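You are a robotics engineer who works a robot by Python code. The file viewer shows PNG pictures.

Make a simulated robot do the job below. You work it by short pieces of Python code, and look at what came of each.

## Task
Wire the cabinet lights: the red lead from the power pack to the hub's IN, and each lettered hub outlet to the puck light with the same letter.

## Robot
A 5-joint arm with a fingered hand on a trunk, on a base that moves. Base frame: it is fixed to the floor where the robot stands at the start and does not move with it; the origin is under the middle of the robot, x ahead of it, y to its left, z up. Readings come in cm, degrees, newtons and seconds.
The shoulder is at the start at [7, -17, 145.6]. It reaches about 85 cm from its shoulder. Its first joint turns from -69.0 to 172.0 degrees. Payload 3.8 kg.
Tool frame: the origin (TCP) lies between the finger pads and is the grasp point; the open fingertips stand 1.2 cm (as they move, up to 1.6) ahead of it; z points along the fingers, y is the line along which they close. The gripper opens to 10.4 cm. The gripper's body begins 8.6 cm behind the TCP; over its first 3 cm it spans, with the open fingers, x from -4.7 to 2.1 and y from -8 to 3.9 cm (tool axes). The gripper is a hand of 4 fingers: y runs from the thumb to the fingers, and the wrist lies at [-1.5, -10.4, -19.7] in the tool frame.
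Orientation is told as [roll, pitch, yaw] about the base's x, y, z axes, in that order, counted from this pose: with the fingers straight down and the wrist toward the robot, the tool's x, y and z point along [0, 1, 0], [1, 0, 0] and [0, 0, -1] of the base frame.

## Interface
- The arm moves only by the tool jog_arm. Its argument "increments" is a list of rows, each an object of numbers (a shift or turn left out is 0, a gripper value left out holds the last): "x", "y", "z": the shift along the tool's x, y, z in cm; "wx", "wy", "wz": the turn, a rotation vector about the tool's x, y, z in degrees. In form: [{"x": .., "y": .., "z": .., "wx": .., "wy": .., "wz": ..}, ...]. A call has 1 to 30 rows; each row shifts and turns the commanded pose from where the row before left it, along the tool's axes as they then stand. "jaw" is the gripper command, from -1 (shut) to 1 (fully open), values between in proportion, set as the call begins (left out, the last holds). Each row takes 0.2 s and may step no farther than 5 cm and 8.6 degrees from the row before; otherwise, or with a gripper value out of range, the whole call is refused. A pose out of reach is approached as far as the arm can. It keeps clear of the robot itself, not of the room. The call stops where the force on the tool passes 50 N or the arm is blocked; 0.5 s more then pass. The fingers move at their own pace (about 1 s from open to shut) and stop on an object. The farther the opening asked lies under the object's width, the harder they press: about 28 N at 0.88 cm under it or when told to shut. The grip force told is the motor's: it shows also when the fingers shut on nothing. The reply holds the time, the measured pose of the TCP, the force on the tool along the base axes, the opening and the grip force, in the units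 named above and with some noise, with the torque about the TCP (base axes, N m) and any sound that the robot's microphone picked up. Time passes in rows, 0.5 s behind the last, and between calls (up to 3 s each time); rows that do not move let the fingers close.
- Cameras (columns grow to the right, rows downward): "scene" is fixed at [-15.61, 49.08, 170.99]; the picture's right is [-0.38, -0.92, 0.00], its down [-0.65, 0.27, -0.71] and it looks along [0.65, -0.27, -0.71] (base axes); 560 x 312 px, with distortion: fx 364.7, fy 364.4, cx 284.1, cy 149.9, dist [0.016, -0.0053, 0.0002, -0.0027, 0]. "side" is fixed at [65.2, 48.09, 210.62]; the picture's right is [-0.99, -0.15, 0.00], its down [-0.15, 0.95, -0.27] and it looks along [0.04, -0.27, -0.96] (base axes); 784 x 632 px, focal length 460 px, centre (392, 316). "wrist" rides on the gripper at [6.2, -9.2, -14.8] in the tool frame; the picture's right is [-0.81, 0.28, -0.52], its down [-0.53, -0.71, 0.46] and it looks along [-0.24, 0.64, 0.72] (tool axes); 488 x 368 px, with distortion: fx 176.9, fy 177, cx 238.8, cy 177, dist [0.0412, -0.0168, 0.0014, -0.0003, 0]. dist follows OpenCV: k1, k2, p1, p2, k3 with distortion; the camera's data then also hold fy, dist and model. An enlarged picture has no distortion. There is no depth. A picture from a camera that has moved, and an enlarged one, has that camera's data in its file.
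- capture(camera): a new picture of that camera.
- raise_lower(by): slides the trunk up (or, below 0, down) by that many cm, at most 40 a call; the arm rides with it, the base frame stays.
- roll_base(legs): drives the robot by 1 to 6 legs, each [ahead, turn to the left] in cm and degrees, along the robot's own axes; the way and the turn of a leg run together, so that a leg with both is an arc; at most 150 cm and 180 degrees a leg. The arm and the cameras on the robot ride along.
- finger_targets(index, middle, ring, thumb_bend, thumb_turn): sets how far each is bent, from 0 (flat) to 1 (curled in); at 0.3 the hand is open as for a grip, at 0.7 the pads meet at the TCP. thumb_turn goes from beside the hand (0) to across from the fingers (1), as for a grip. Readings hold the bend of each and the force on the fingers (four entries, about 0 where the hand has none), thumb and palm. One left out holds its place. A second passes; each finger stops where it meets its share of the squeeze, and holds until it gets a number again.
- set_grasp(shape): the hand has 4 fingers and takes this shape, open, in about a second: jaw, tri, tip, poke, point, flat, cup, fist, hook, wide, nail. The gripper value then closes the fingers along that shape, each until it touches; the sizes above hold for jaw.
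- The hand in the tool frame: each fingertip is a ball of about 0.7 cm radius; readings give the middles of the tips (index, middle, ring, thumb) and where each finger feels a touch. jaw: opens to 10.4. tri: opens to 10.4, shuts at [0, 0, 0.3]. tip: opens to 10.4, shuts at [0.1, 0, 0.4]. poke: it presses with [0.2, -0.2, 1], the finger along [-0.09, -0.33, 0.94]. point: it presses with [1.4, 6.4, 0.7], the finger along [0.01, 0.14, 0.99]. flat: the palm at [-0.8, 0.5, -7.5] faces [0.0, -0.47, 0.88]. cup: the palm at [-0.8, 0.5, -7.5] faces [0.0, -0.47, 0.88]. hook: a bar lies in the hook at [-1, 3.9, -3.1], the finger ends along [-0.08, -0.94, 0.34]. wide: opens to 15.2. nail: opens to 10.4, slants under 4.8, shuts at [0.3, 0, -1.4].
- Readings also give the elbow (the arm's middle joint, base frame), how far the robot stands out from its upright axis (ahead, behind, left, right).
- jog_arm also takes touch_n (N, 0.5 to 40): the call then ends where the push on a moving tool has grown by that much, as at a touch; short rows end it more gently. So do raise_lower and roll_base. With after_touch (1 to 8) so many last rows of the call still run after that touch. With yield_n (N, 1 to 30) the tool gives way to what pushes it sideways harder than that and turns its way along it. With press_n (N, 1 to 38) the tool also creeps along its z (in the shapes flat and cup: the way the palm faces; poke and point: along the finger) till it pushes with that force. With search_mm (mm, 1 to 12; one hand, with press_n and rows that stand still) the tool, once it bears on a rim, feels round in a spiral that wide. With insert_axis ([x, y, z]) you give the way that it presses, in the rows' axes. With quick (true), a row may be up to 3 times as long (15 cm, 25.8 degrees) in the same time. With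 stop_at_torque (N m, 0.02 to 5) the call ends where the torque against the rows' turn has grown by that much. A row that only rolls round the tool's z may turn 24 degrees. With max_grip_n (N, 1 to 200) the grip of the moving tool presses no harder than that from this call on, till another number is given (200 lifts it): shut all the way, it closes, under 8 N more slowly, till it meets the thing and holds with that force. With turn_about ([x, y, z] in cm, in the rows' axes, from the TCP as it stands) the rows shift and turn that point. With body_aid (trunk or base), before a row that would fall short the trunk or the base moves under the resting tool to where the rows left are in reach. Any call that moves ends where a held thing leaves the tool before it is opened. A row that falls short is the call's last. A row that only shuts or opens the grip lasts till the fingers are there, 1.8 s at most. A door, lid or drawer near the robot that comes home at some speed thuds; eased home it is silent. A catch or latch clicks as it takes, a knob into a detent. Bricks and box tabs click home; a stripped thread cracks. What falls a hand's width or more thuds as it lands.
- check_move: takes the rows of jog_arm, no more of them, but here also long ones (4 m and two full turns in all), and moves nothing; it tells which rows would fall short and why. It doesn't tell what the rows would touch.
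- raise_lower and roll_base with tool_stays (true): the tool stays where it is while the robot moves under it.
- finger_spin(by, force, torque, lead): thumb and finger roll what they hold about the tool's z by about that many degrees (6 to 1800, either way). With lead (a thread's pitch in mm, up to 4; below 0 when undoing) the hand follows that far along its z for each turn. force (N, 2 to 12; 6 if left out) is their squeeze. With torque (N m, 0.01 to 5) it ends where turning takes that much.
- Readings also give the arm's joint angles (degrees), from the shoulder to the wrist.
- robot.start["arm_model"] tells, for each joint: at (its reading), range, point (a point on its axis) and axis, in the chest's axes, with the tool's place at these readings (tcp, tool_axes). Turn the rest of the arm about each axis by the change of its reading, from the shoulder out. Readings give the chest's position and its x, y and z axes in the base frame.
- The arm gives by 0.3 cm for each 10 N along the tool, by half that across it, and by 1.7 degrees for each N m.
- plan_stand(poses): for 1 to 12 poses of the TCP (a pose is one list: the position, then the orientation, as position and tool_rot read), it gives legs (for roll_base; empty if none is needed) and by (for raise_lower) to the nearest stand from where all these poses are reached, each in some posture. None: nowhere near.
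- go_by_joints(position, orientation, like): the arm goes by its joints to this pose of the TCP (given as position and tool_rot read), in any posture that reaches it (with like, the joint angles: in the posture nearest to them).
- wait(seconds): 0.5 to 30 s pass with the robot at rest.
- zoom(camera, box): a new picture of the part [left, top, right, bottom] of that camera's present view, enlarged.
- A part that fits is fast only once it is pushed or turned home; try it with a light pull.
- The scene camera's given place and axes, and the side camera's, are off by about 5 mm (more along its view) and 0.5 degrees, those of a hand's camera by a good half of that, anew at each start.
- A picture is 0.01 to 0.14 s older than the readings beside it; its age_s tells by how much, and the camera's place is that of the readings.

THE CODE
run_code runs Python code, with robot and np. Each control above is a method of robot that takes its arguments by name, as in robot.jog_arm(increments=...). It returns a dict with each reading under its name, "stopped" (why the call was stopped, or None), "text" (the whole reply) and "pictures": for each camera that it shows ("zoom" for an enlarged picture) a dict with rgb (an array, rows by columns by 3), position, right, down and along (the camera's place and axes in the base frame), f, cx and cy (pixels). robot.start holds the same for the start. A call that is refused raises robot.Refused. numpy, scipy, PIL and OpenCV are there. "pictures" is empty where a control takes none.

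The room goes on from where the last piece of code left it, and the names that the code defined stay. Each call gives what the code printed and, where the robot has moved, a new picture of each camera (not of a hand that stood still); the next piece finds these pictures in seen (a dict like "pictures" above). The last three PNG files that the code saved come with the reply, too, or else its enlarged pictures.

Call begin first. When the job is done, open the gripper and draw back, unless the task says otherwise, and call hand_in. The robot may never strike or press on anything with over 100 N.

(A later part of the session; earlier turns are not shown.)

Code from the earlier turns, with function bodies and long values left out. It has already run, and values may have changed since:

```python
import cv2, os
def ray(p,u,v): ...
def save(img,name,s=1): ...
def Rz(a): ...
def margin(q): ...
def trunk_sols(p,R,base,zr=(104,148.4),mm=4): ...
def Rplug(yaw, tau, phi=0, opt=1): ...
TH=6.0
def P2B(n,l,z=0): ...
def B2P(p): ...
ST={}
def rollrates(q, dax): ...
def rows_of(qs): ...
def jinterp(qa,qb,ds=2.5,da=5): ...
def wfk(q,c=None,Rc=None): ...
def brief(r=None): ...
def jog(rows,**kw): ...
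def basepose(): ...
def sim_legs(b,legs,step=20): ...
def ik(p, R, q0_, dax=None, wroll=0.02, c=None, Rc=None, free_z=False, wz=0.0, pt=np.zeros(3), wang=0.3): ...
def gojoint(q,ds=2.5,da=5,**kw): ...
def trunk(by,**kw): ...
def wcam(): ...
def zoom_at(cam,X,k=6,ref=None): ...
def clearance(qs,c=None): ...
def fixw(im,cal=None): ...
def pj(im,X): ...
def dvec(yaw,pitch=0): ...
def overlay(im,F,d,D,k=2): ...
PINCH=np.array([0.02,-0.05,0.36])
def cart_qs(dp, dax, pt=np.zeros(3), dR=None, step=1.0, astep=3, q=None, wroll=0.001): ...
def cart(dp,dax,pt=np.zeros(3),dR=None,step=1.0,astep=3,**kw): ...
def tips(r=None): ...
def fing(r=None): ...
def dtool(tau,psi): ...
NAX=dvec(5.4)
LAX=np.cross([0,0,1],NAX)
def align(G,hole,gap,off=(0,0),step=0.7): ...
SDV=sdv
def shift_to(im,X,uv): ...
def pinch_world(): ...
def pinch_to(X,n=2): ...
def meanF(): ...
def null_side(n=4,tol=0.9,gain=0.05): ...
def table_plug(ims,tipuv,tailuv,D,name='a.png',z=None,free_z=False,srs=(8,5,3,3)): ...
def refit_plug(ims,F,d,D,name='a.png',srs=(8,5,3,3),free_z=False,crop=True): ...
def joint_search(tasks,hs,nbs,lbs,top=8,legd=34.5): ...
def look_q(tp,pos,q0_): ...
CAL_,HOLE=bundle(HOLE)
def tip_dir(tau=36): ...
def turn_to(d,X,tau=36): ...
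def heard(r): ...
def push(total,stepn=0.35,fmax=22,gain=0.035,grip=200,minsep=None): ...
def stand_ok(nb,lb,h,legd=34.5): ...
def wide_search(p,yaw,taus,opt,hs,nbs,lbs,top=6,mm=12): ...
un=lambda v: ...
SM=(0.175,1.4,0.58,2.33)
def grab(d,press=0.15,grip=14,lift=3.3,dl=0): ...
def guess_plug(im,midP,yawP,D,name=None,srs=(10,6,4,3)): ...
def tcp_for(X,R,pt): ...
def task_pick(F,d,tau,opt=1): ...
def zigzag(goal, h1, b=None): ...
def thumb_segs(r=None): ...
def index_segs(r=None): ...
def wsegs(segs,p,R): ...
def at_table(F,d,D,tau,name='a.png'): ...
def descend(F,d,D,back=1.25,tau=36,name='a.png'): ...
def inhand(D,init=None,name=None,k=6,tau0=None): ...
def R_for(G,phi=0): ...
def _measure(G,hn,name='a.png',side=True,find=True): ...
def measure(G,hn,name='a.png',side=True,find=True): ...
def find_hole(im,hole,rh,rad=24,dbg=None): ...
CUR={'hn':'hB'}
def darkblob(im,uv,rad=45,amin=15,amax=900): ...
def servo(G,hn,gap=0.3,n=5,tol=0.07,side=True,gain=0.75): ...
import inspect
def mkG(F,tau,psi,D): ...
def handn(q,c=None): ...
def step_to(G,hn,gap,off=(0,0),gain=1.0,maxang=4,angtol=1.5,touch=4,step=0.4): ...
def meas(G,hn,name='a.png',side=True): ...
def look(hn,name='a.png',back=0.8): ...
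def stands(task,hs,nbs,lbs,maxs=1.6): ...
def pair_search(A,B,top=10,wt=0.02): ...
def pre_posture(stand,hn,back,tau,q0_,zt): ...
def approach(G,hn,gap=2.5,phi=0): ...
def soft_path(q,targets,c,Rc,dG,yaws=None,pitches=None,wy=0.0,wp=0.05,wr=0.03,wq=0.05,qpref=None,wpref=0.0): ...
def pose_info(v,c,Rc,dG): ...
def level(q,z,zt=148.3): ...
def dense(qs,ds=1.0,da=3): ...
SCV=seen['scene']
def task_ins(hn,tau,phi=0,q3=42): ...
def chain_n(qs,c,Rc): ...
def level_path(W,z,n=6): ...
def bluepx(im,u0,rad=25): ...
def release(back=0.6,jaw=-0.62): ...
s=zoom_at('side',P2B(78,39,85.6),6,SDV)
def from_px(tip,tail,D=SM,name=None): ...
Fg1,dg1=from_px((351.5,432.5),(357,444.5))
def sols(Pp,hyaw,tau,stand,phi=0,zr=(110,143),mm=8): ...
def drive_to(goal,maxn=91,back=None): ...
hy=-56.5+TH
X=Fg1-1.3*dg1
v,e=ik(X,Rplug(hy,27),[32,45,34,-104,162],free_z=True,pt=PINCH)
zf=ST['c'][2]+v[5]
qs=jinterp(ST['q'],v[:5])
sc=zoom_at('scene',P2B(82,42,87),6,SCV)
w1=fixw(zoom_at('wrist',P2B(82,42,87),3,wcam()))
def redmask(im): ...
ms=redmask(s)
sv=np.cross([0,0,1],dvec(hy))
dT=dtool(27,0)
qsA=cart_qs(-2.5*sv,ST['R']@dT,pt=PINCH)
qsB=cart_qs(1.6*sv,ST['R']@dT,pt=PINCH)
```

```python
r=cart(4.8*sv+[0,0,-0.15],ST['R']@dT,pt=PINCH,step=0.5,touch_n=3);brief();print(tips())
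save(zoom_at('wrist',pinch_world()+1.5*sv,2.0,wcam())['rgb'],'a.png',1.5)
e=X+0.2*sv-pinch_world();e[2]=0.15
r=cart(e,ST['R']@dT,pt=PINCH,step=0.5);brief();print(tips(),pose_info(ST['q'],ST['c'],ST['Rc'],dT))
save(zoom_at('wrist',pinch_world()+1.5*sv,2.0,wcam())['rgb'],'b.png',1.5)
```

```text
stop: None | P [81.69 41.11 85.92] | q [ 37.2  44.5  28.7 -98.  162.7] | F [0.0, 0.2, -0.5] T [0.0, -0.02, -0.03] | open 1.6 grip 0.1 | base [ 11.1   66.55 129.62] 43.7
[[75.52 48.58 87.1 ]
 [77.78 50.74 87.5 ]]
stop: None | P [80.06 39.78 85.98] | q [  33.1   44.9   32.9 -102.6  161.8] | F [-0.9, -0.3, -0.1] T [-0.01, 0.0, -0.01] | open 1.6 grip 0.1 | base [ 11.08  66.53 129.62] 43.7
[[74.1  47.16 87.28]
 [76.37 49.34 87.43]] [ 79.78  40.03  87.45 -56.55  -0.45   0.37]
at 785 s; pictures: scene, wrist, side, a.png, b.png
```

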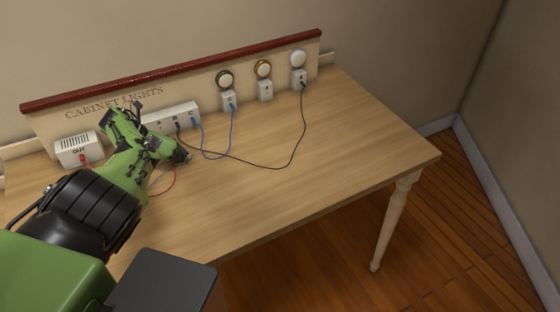

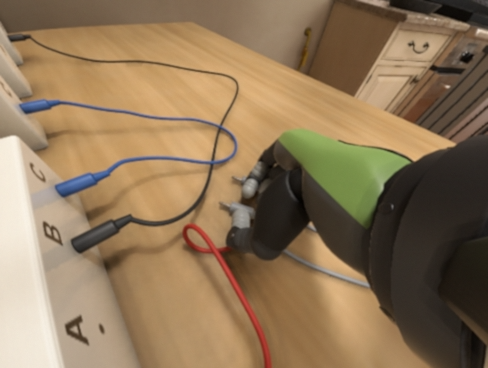

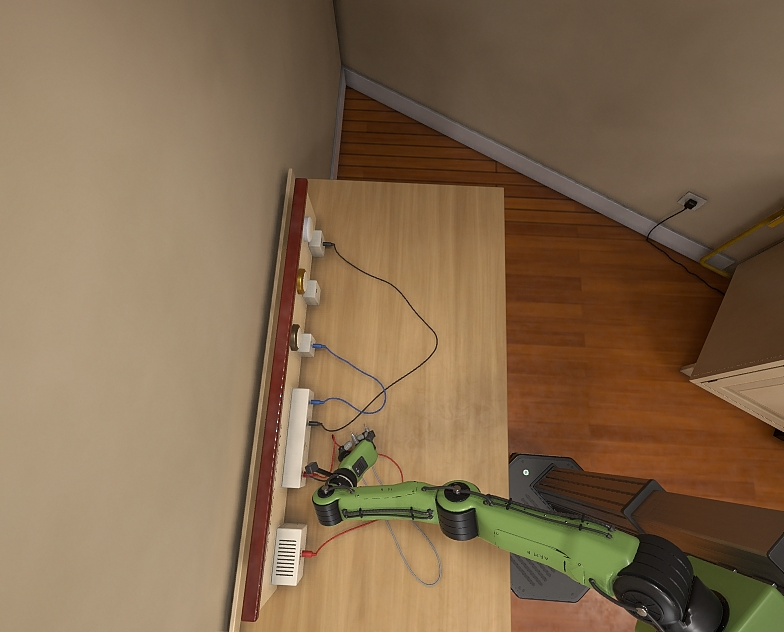

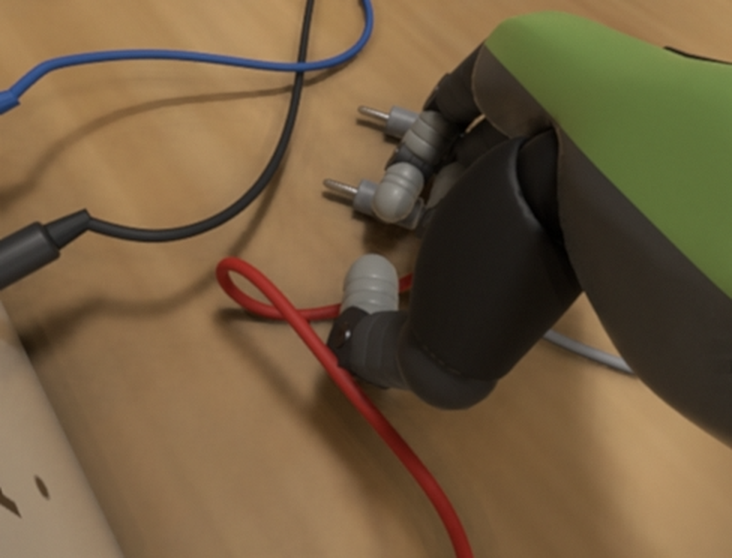

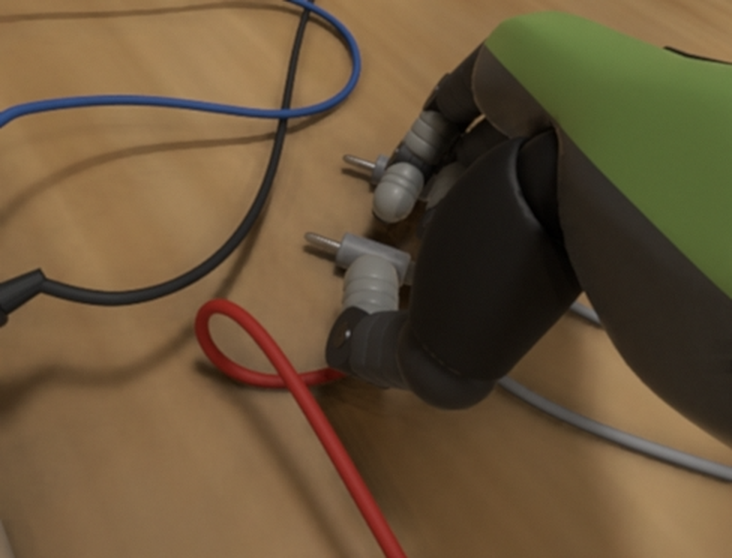

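```python
Fg1,dg1=at_table(Fg1,dg1,SM,27,'b.png')
s3=zoom_at('side',Fg1,6,SDV);save(overlay(s3,Fg1,dg1,SM,2)[332:932,484:1084],'c.png')
```

```text
plug mid [75.19 48.08 85.6 ] P [79.8  39.95 85.6 ] yaw base -51.8 P -57.8 pitch -0.0 res 0.87
pinch behind front 1.31, left -0.00, above axis 1.57, yaw err 1.3, roll 0.3
at 785 s; pictures: b.png, c.png
```

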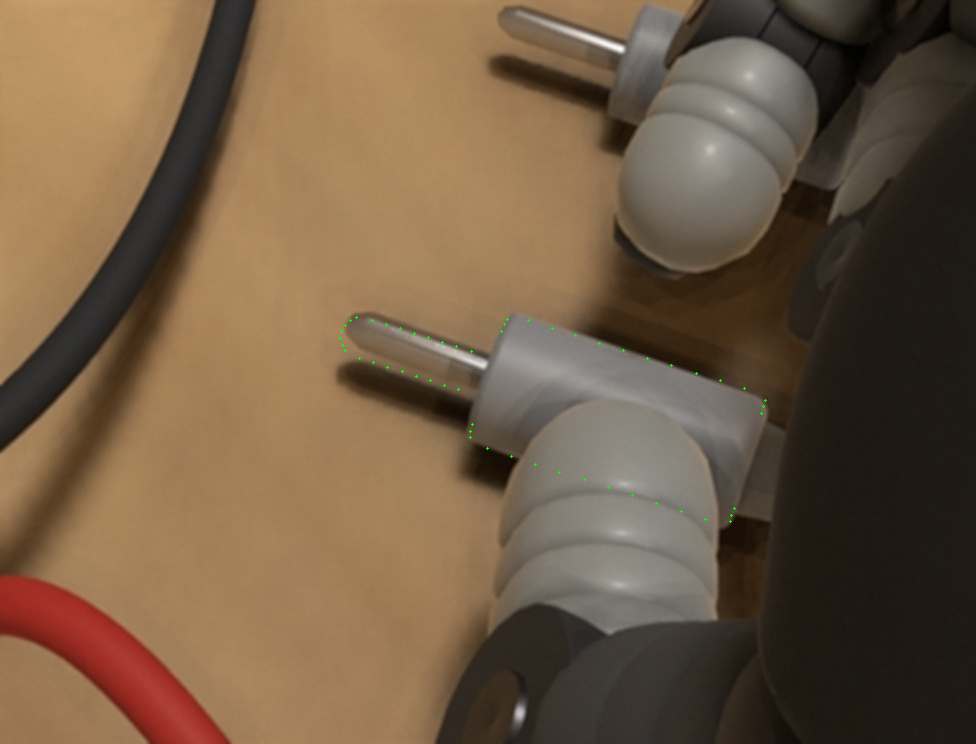

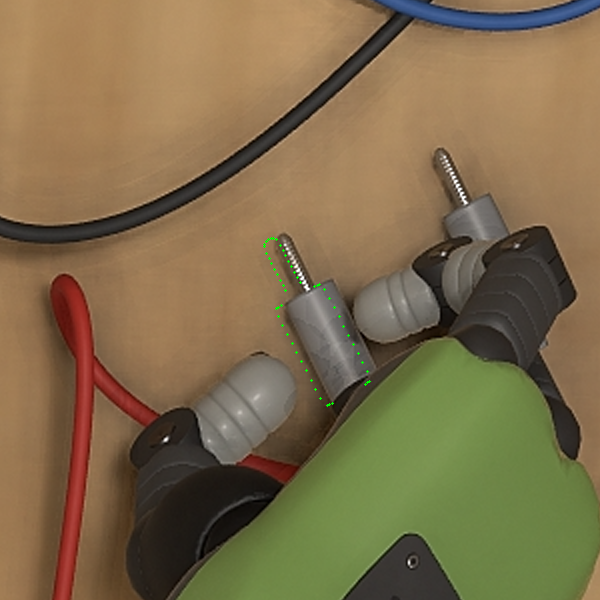

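```python
r=trunk(-1.9,touch_n=2);print(r['stopped'],tips(),r['finger forces'],r.get('touch'),r['ft_force'])
Fg1,dg1=at_table(Fg1,dg1,SM,27,'b.png')
s3=zoom_at('side',Fg1,6,SDV);save(cv2.resize(s3['rgb'][166:466,242:542],None,fx=3,fy=3,interpolation=cv2.INTER_CUBIC),'c.png')
```

```text
the force on the tool changed by as much as was asked; the commanded pose is now the measured one [[74.06 47.17 85.75]
 [76.37 49.27 85.82]] [0.0, 0.1, 0.0, 0.0, 0.0, 0.1] None [-0.7, 0.7, 2.1]
plug mid [75.21 48.18 85.6 ] P [79.84 40.05 85.6 ] yaw base -51.2 P -57.2 pitch -0.0 res 1.01
pinch behind front 1.41, left 0.10, above axis 0.26, yaw err 0.7, roll 0.5
at 787 s; pictures: scene, wrist, side, b.png, c.png
```

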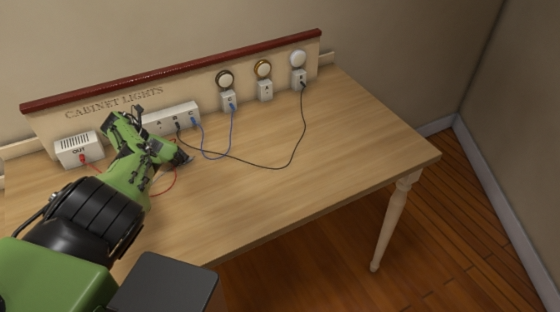

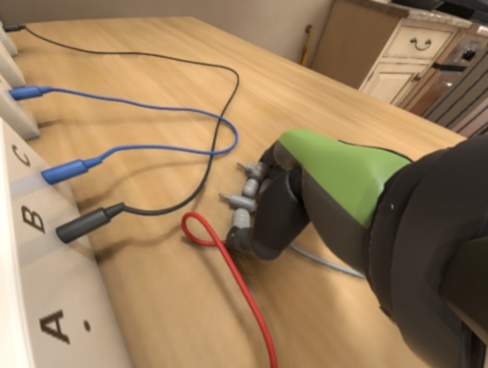

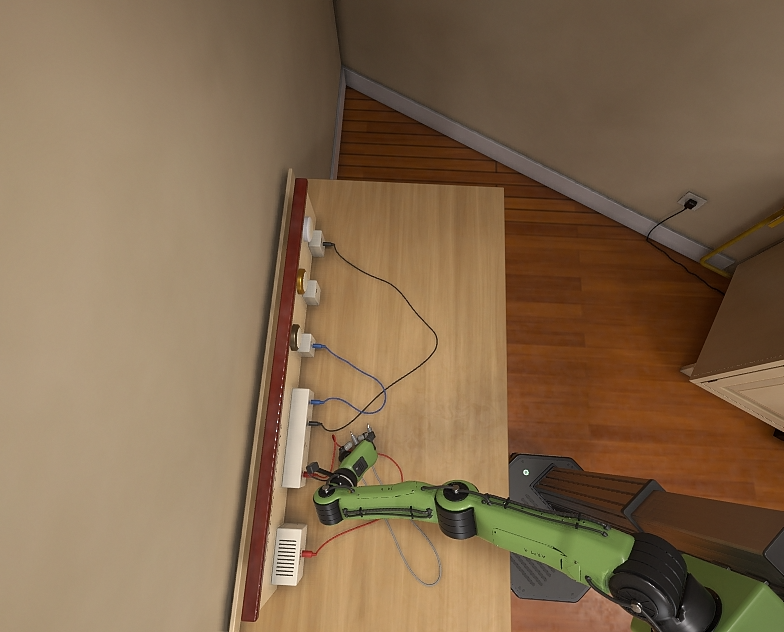

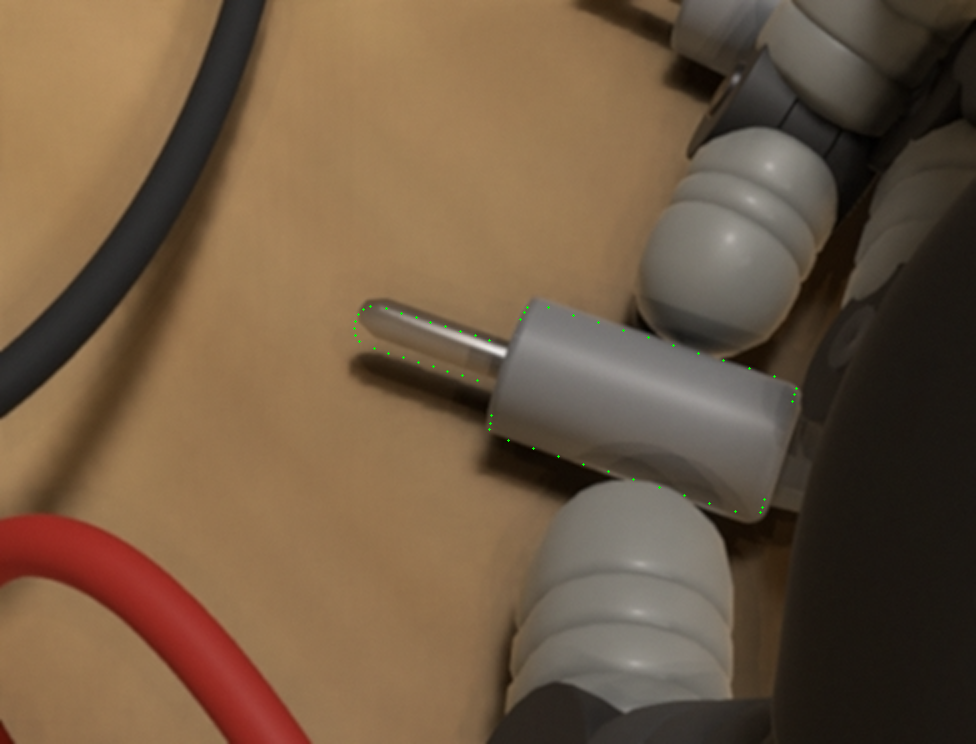

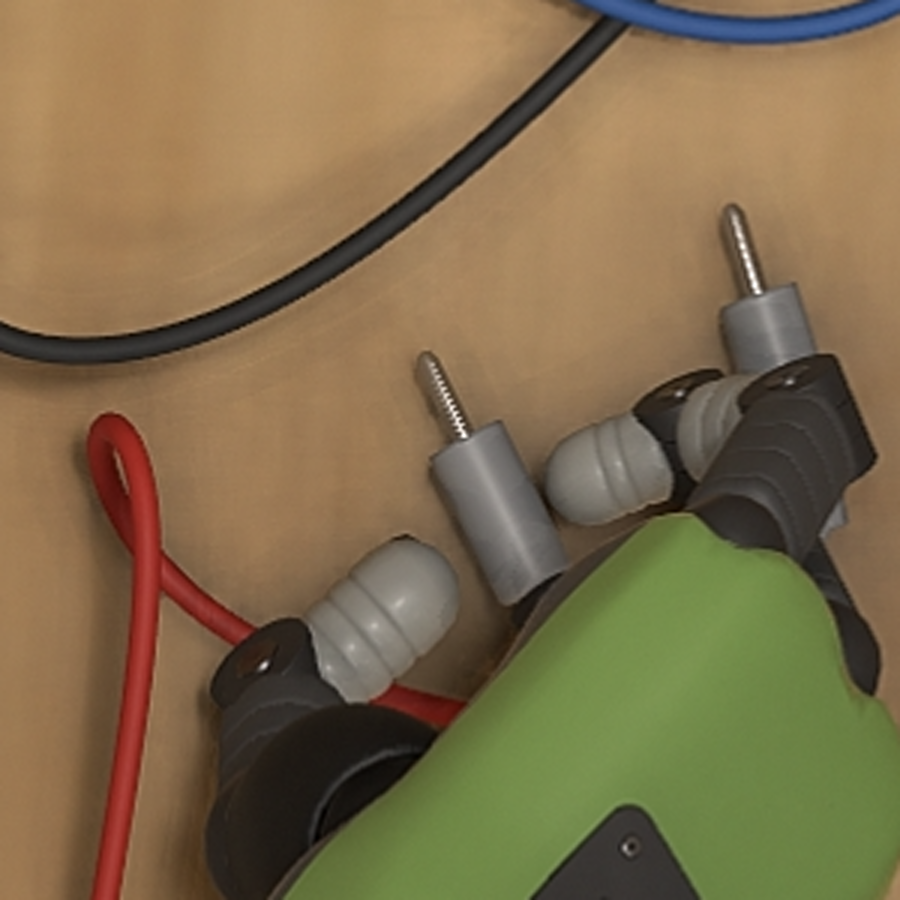

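```python
r=jog([{}]*7,jaw=-1,max_grip_n=11);brief();fing()
r=trunk(4);brief();fing()
G=inhand(SM,mkG([1.4,-0.2,-0.55],26.5,1,SM),'a.png')
save(zoom_at('wrist',pinch_world()+1.5*sv,2.0,wcam())['rgb'],'b.png',1.5)
```

```text
stop: None | P [80.04 39.72 84.37] | q [  33.2   44.9   33.  -102.6  161.8] | F [-0.8, -0.1, 1.8] T [0.01, 0.01, 0.02] | open 0.58 grip 5.1 | base [ 10.81  66.56 127.97] 43.7
   grip 5.1 open 0.58 ff [4.9, 0.1, 0.0, 0.1, 4.7, 0.0] tips [0.42, 0.9, -1.35] [0.38, -1.23, -1.55] touch [[0.31, 0.46, -1.18], None, None, [0.19, -0.72, -1.32]]
stop: None | P [79.93 39.91 88.36] | q [  33.1   44.8   33.  -102.6  161.9] | F [-0.5, 0.5, -0.6] T [-0.02, 0.0, -0.02] | open 0.57 grip 5.1 | base [ 10.98  66.63 132.04] 43.7
   grip 5.1 open 0.57 ff [4.3, 0.0, 0.1, 0.1, 4.3, 0.0] tips [0.42, 0.9, -1.35] [0.27, -1.27, -1.46] touch [[0.29, 0.53, -1.23], None, None, [0.35, -0.7, -1.31]]
in hand: F [ 1.47 -0.35 -0.64] tau 27.5 psi -2.3 res 0.49 pinch behind front 1.36 off axis [ 0.08  0.16 -0.14] tip px [-136.73  131.79]
at 790 s; pictures: scene, wrist, side, a.png, b.png
```

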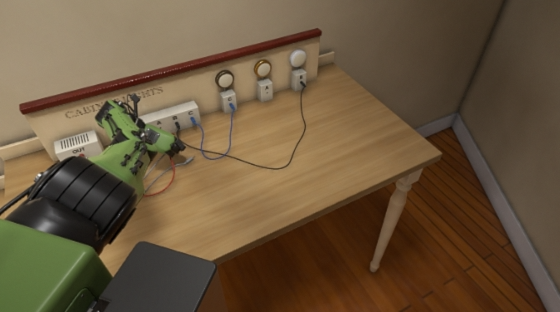

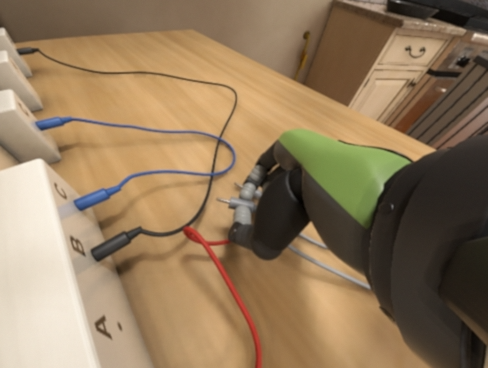

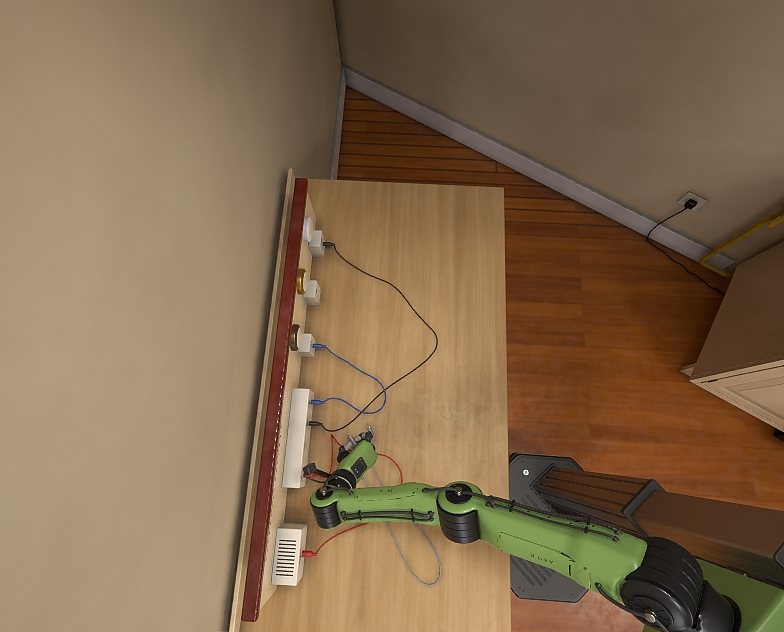

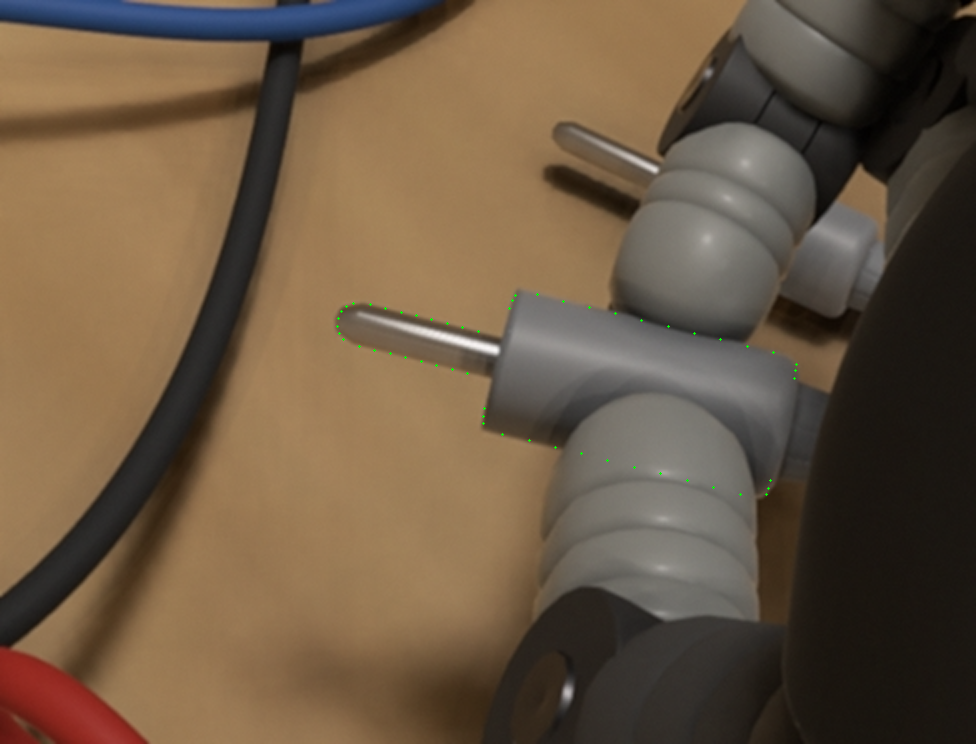

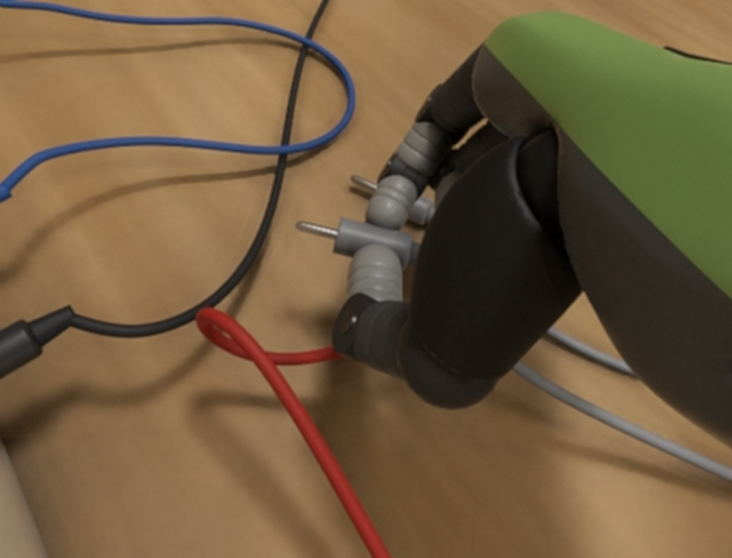

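```python
B=stands(task_ins('hA',27,-1,40),range(34,66,3),range(10,28,2),range(44,70,2),3)
for k in B[:8]: print(round(k[0],2),k[1:])
b=basepose();print(b)
out=[]
for a in range(-70,71,5):
  for L in np.arange(-16,17,2.):
    e=sim_legs(b,[[0,a],[L,0]])[-1]
    for h in range(34,62,3):
      if not stand_ok(e[0],e[1],h,35): continue
      p_,R_,_=task_ins('hA',27,-1)
      so=[k for k in trunk_sols(p_,R_,(e[0],e[1],h),zr=(112,143),mm=8) if k[1][2]>45 and k[1][1]<70]
      if so: out.append((abs(a)+abs(h-b[2]-a),a,L,h,e[:2].round(1),round(so[0][0]),so[0][1].round(0),np.abs(rollrates(so[0][1],Rz(-h)@[1,0,0])).max().round(2)))
out.sort(key=lambda k:k[0])
for k in out[:8]: print(k)
```

```text
1.18 (52, 26, 52, [(np.float64(136.7), [-7.0, 42.0, 87.0, -97.0, 150.0])])
1.21 (55, 26, 50, [(np.float64(138.3), [-8.0, 41.0, 84.0, -95.0, 153.0])])
1.22 (55, 24, 50, [(np.float64(138.1), [-5.0, 42.0, 79.0, -93.0, 151.0])])
1.23 (58, 24, 48, [(np.float64(139.8), [-5.0, 41.0, 76.0, -92.0, 153.0])])
1.24 (52, 22, 54, [(np.float64(138.1), [-2.0, 43.0, 74.0, -88.0, 147.0])])
1.24 (55, 22, 52, [(np.float64(139.8), [-3.0, 42.0, 71.0, -87.0, 150.0])])
1.24 (52, 24, 52, [(np.float64(136.4), [-4.0, 43.0, 83.0, -95.0, 148.0])])
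1.26 (52, 20, 56, [(np.float64(139.4), [0.0, 43.0, 66.0, -82.0, 145.0])])
[10.98 66.63 43.71]
(np.float64(0.7050969772662441), 0, np.float64(-2.0), 43, array([ 9.5, 65.2]), 123, array([ 26.,  51.,  55., -82., 119.]), np.float64(1.8))
(np.float64(0.7050969772662441), 0, np.float64(0.0), 43, array([11. , 66.6]), 129, array([ 21.,  49.,  52., -75., 123.]), np.float64(1.6))
(np.float64(2.294903022733756), 0, np.float64(-4.0), 46, array([ 8.1, 63.9]), 124, array([ 27.,  52.,  49., -79., 119.]), np.float64(1.93))
(np.float64(2.294903022733756), 0, np.float64(-2.0), 46, array([ 9.5, 65.2]), 129, array([ 23.,  50.,  45., -73., 123.]), np.float64(1.74))
(np.float64(3.705096977266244), 0, np.float64(0.0), 40, array([11. , 66.6]), 122, array([ 25.,  50.,  61., -85., 117.]), np.float64(1.71))
(np.float64(6.294903022733756), -5, np.float64(0.0), 40, array([11. , 66.6]), 122, array([ 25.,  50.,  61., -85., 117.]), np.float64(1.71))
(np.float64(7.705096977266244), 5, np.float64(-4.0), 46, array([ 8.3, 63.6]), 124, array([ 27.,  52.,  50., -79., 120.]), np.float64(1.89))
(np.float64(7.705096977266244), 5, np.float64(-2.0), 46, array([ 9.7, 65.1]), 129, array([ 23.,  50.,  46., -73., 123.]), np.float64(1.72))
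at 790 s; pictures: none, as the robot has not moved
```

```python
def plan_to(G,Pp,yawP,q=None,step=0.6):
    q=ST['q'] if q is None else q;p,R=wfk(q);d=R@G['d'];dw=dvec(yawP+TH)
    ax=np.cross(d,dw);dR=ax/max(np.linalg.norm(ax),1e-9)*np.degrees(np.arccos(np.clip(d@dw,-1,1)))
    qs=cart_qs(P2B(*Pp)-(p+R@PINCH),d,pt=PINCH,dR=dR,step=step,astep=2,q=q);print(qs[-1].round(1),pose_info(qs[-1],ST['c'],ST['Rc'],G['d']).round(1),clearance(qs).round(1),'margin',min(margin(k) for k in qs).round(1));return qs
G=mkG([1.42,-0.3,-0.6],27,-2,SM)
q1s=plan_to(G,(80.5,33.5,90.3),-35);q2s=plan_to(G,(81,35,91),-0.6,q=q1s[-1])
r=jog(rows_of(q1s),touch_n=4);brief();fing()
r=jog(rows_of(plan_to(G,(81,35,91),-0.6)),touch_n=4);brief();fing()
G2=inhand(SM,G,'a.png')
save(zoom_at('side',P2B(80,42,86),4,SDV)['rgb'],'b.png')
```

```text
[ 18.2  50.1  44.5 -96.1 146.8] [ 80.5  33.5  90.3 -36.7   0.   -7.7] [ 88.3  89.  104.2] margin 10.1
[ -8.7  55.9  73.6 -86.6 139.4] [ 81.   35.   91.   -2.4  -0.  -16.6] [ 88.1  89.5 102.7] margin 18.8
stop: None | P [80.75 32.84 88.96] | q [ 18.2  50.2  44.5 -96.1 146.6] | F [-0.4, 0.4, -1.0] T [0.0, -0.03, -0.01] | open 0.59 grip 4.7 | base [ 10.94  66.62 132.04] 43.7
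   grip 4.7 open 0.59 ff [4.1, 0.1, 0.0, 0.0, 4.2, 0.0] tips [0.42, 0.9, -1.35] [0.27, -1.27, -1.46] touch [[0.23, 0.38, -1.12], None, None, [0.2, -0.7, -1.33]]
[ -8.6  55.9  73.5 -86.6 139.4] [ 81.   35.   91.   -2.4   0.  -16.6] [ 88.1  89.5 102.8] margin 18.8
stop: None | P [81.41 34.24 89.58] | q [ -8.5  55.8  73.2 -86.4 139.5] | F [0.4, -0.1, 1.3] T [0.01, -0.02, -0.02] | open 0.58 grip 5.1 | base [ 10.93  66.62 132.04] 43.7
   grip 5.1 open 0.58 ff [4.1, 0.1, 0.0, 0.0, 4.1, 0.0] tips [0.42, 0.9, -1.35] [0.27, -1.27, -1.46] touch [[0.23, 0.39, -1.25], None, None, [0.22, -0.72, -1.33]]
in hand: F [ 1.47 -0.29 -0.56] tau 23.3 psi -2.1 res 0.49 pinch behind front 1.38 off axis [ 0.13  0.11 -0.3 ] tip px [-135.77  125.53]
at 797 s; pictures: scene, wrist, side, a.png, b.png
```

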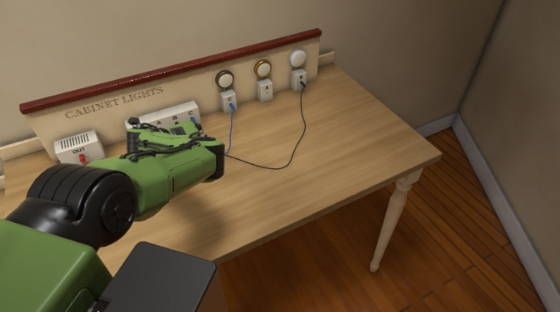

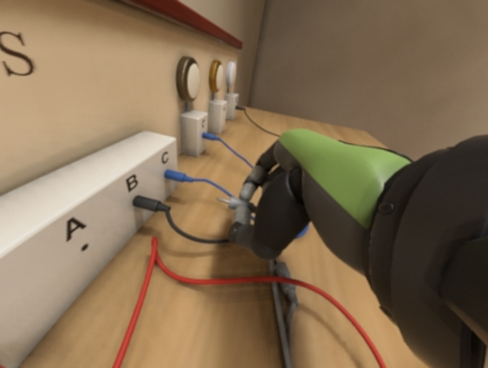

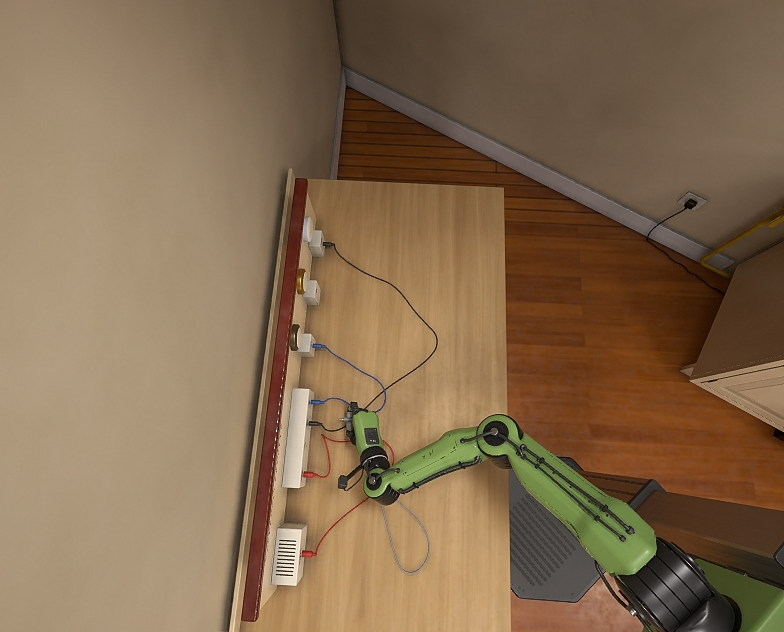

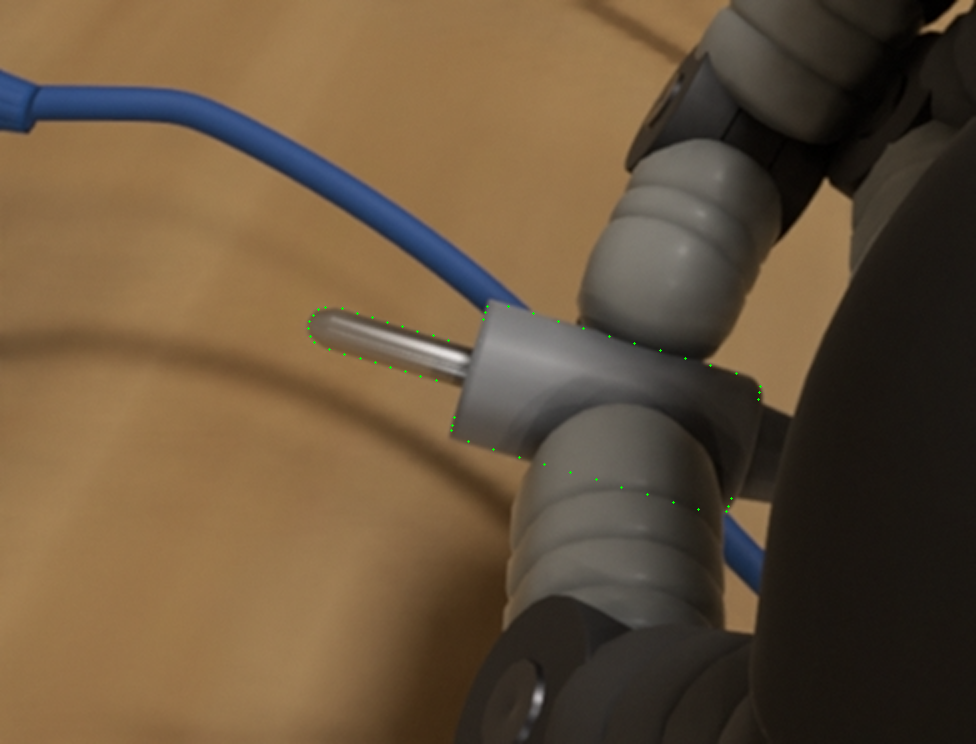

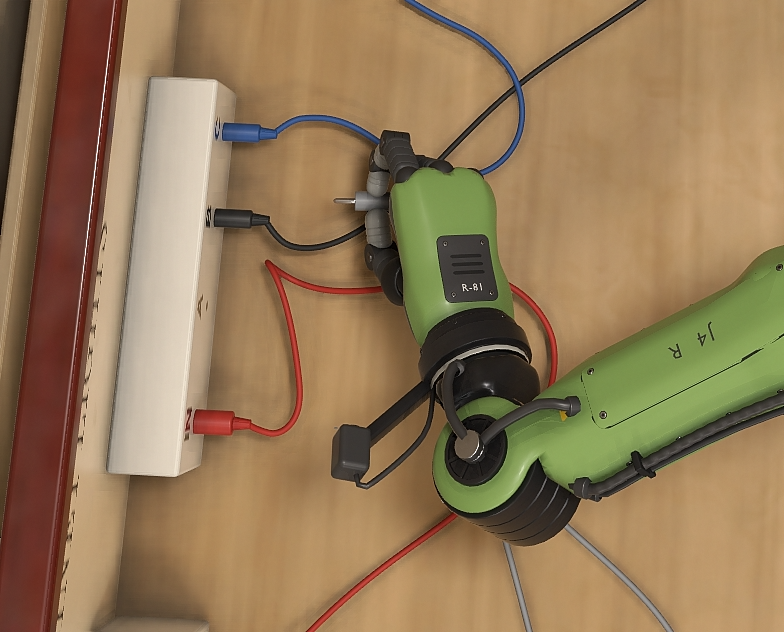

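```python
G=mkG([1.44,-0.28,-0.56],25,-1.5,SM)
v,e=ik(HOLE['hA']+0.3*NAX,R_for(G,0),ST['q'],free_z=True,pt=G['tip']);print(v,e)
H=B2P(HOLE['hA']);zup=H[2]+0.2-v[5]
r=jog(rows_of(plan_to(G,(82,38,max(zup,91.5)),-0.6)),touch_n=4);brief()
r=jog(rows_of(plan_to(G,(H[0]-5.2,H[1],zup),-0.6)),touch_n=4);brief()
save(zoom_at('wrist',pinch_world(),1.6,wcam())['rgb'],'b.png',1.5)
```

```text
[ 20.67  47.43  45.6  -71.65 124.51   1.08] 1.1368683772161603e-13
[ -2.2  53.8  72.9 -89.7 133.9] [ 82.   38.   91.5  -2.1  -0.4 -14.3] [ 84.9  89.5 102.7] margin 25.3
stop: None | P [82.37 37.45 90.16] | q [ -2.5  53.9  73.3 -90.  134. ] | F [1.2, 0.3, 0.2] T [0.0, -0.02, 0.03] | open 0.58 grip 5.4 | base [ 10.94  66.63 132.04] 43.7
[ 12.5  47.9  56.6 -78.4 128.4] [86.4 41.8 88.2 -2.  -0.4 -3.4] [ 89.3  87.4 103.4] margin 25.0
stop: None | P [86.82 41.51 86.78] | q [ 12.8  47.8  56.3 -78.3 128.5] | F [0.6, 0.0, -0.6] T [0.02, -0.02, -0.02] | open 0.58 grip 5.0 | base [ 10.9   66.61 132.01] 43.7
at 802 s; pictures: scene, wrist, side, b.png
```

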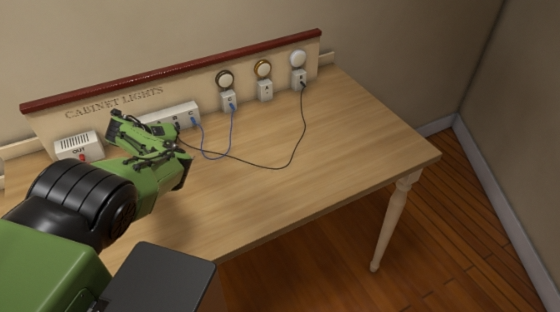

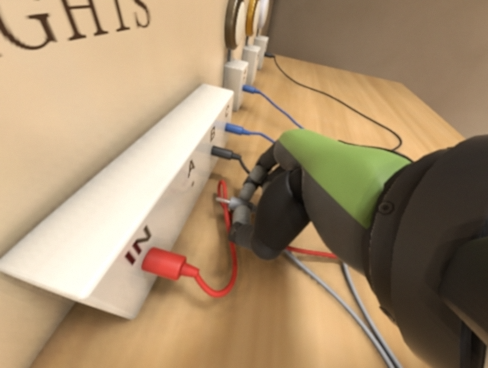

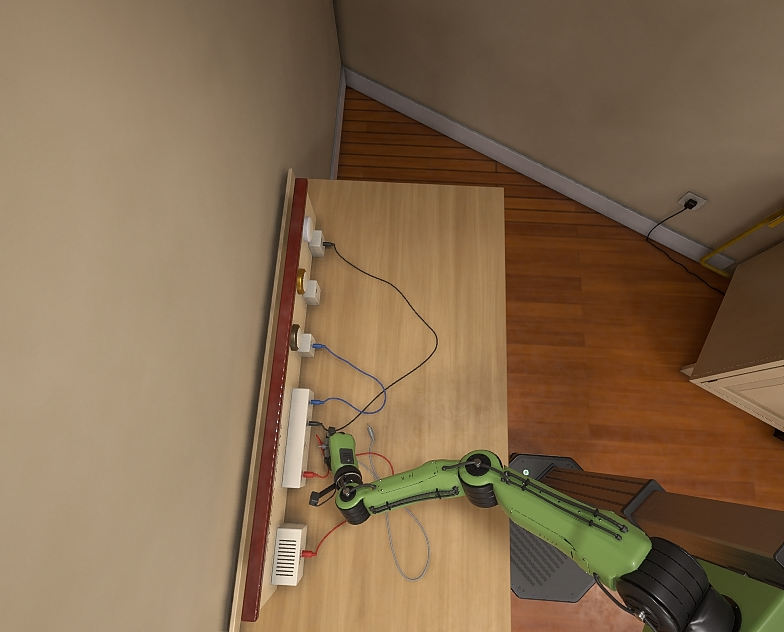

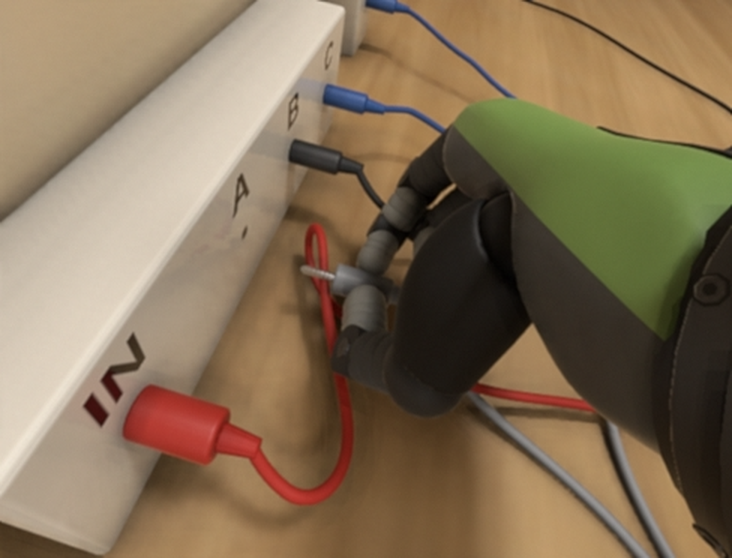

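```python
trunk(0.5);align(G,HOLE['hA'],2.2);fing()
CUR['hn']='hA';G=measure(G,'hA',None);G=measure(G,'hA','a.png')
save(zoom_at('wrist',pinch_world(),2,wcam())['rgb'],'b.png',1.5)
```

```text
tip-hole (n,l,z) [-2.39  0.11  0.  ] yaw 0.0 pitch -0.9 roll -4 F [ 0.54  0.45 -0.2 ] stop None
   grip 5.3 open 0.58 ff [4.4, 0.0, 0.1, 0.0, 4.1, 0.1] tips [0.42, 0.9, -1.35] [0.27, -1.27, -1.46] touch [[0.27, 0.33, -1.1], None, None, [0.3, -0.65, -1.2]]
measured tip-hole [-2.38  0.09  0.23] yaw 1.9 pitch 1.5 res 0.47 | in hand F [ 1.5  -0.34 -0.63] tau 22.5 psi -3.2 | hole seen True [ 0.02  0.12 -0.08]
measured tip-hole [-2.38  0.1   0.24] yaw 2.1 pitch 1.8 res 0.28 | in hand F [ 1.51 -0.34 -0.63] tau 22.2 psi -3.4 | hole seen True [ 0.02  0.12 -0.08]
at 804 s; pictures: scene, wrist, side, a.png, b.png
```

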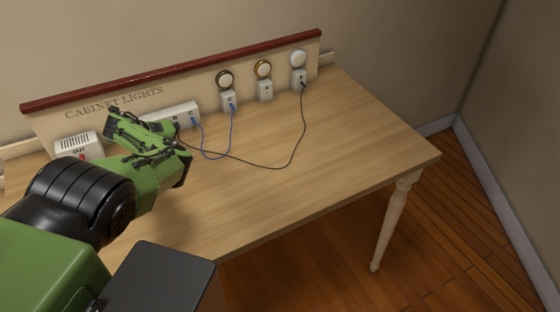

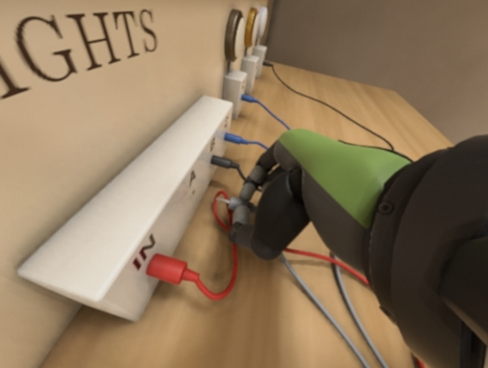

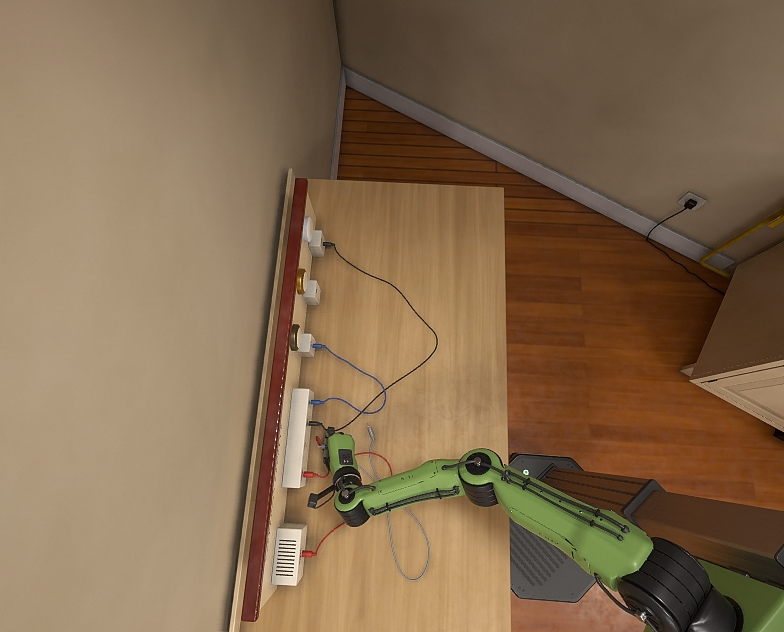

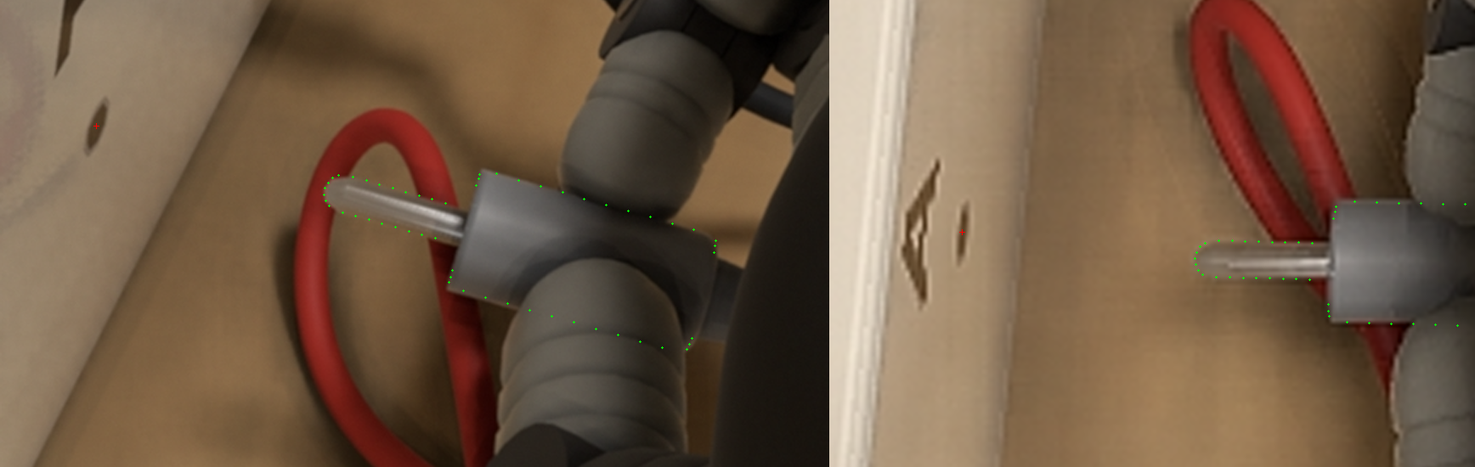

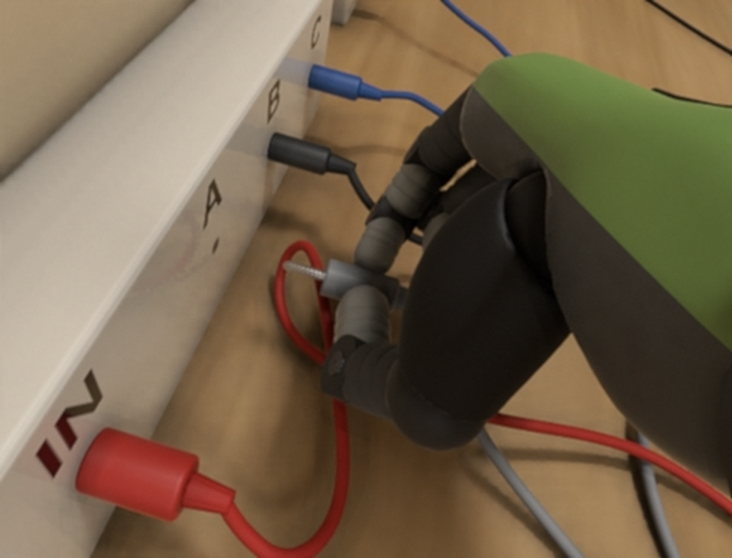

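```python
e=G['err'];ang=np.degrees(np.cross(G['dw'],NAX))
qs=cart_qs((1.4-e[0])*NAX-e[1]*LAX+[0,0,-e[2]],wfk(ST['q'])[1]@G['d'],pt=G['tip'],dR=ang);print(qs[-1],handn(qs[-1])[4],pose_info(qs[-1],ST['c'],ST['Rc'],G['d']));assert handn(qs[-1])[4][0]<95
step_to(G,'hA',1.0);G=meas(G,'hA',None)
step_to(G,'hA',0.3,step=0.25);G=meas(G,'hA','a.png')
if np.hypot(*G['err'][1:])>0.1: step_to(G,'hA',0.25,step=0.15,gain=0.7,angtol=2.5);G=meas(G,'hA','b.png')
print(ST['q'])
```

```text
[ 29.24  47.17  36.28 -70.79 119.85] [ 93.37  49.87 105.29] [90.19 41.6  89.43 -4.22  0.05  2.52]
  moved: stop None | F [0.32 0.17 0.8 ] | TCP [87.73 42.58 87.92] grip 4.8 
measured tip-hole [-0.88  0.08 -0.02] yaw 0.4 pitch 1.3 res 0.27 | in hand F [ 1.49 -0.28 -0.55] tau 21.0 psi -3.9 | hole seen True [ 0.12  0.11 -0.05]
  moved: stop None | F [-0.54  0.65  0.4 ] | TCP [88.44 42.5  87.93] grip 4.7 
measured tip-hole [-0.24 -0.04 -0.02] yaw 0.1 pitch 0.6 res 0.26 | in hand F [ 1.49 -0.32 -0.6 ] tau 22.1 psi -3.6 | hole seen True [-0.01  0.06 -0.04]
[ 21.8  47.5  46.3 -76.1 123.7]
at 807 s; pictures: scene, wrist, side, a.png
```

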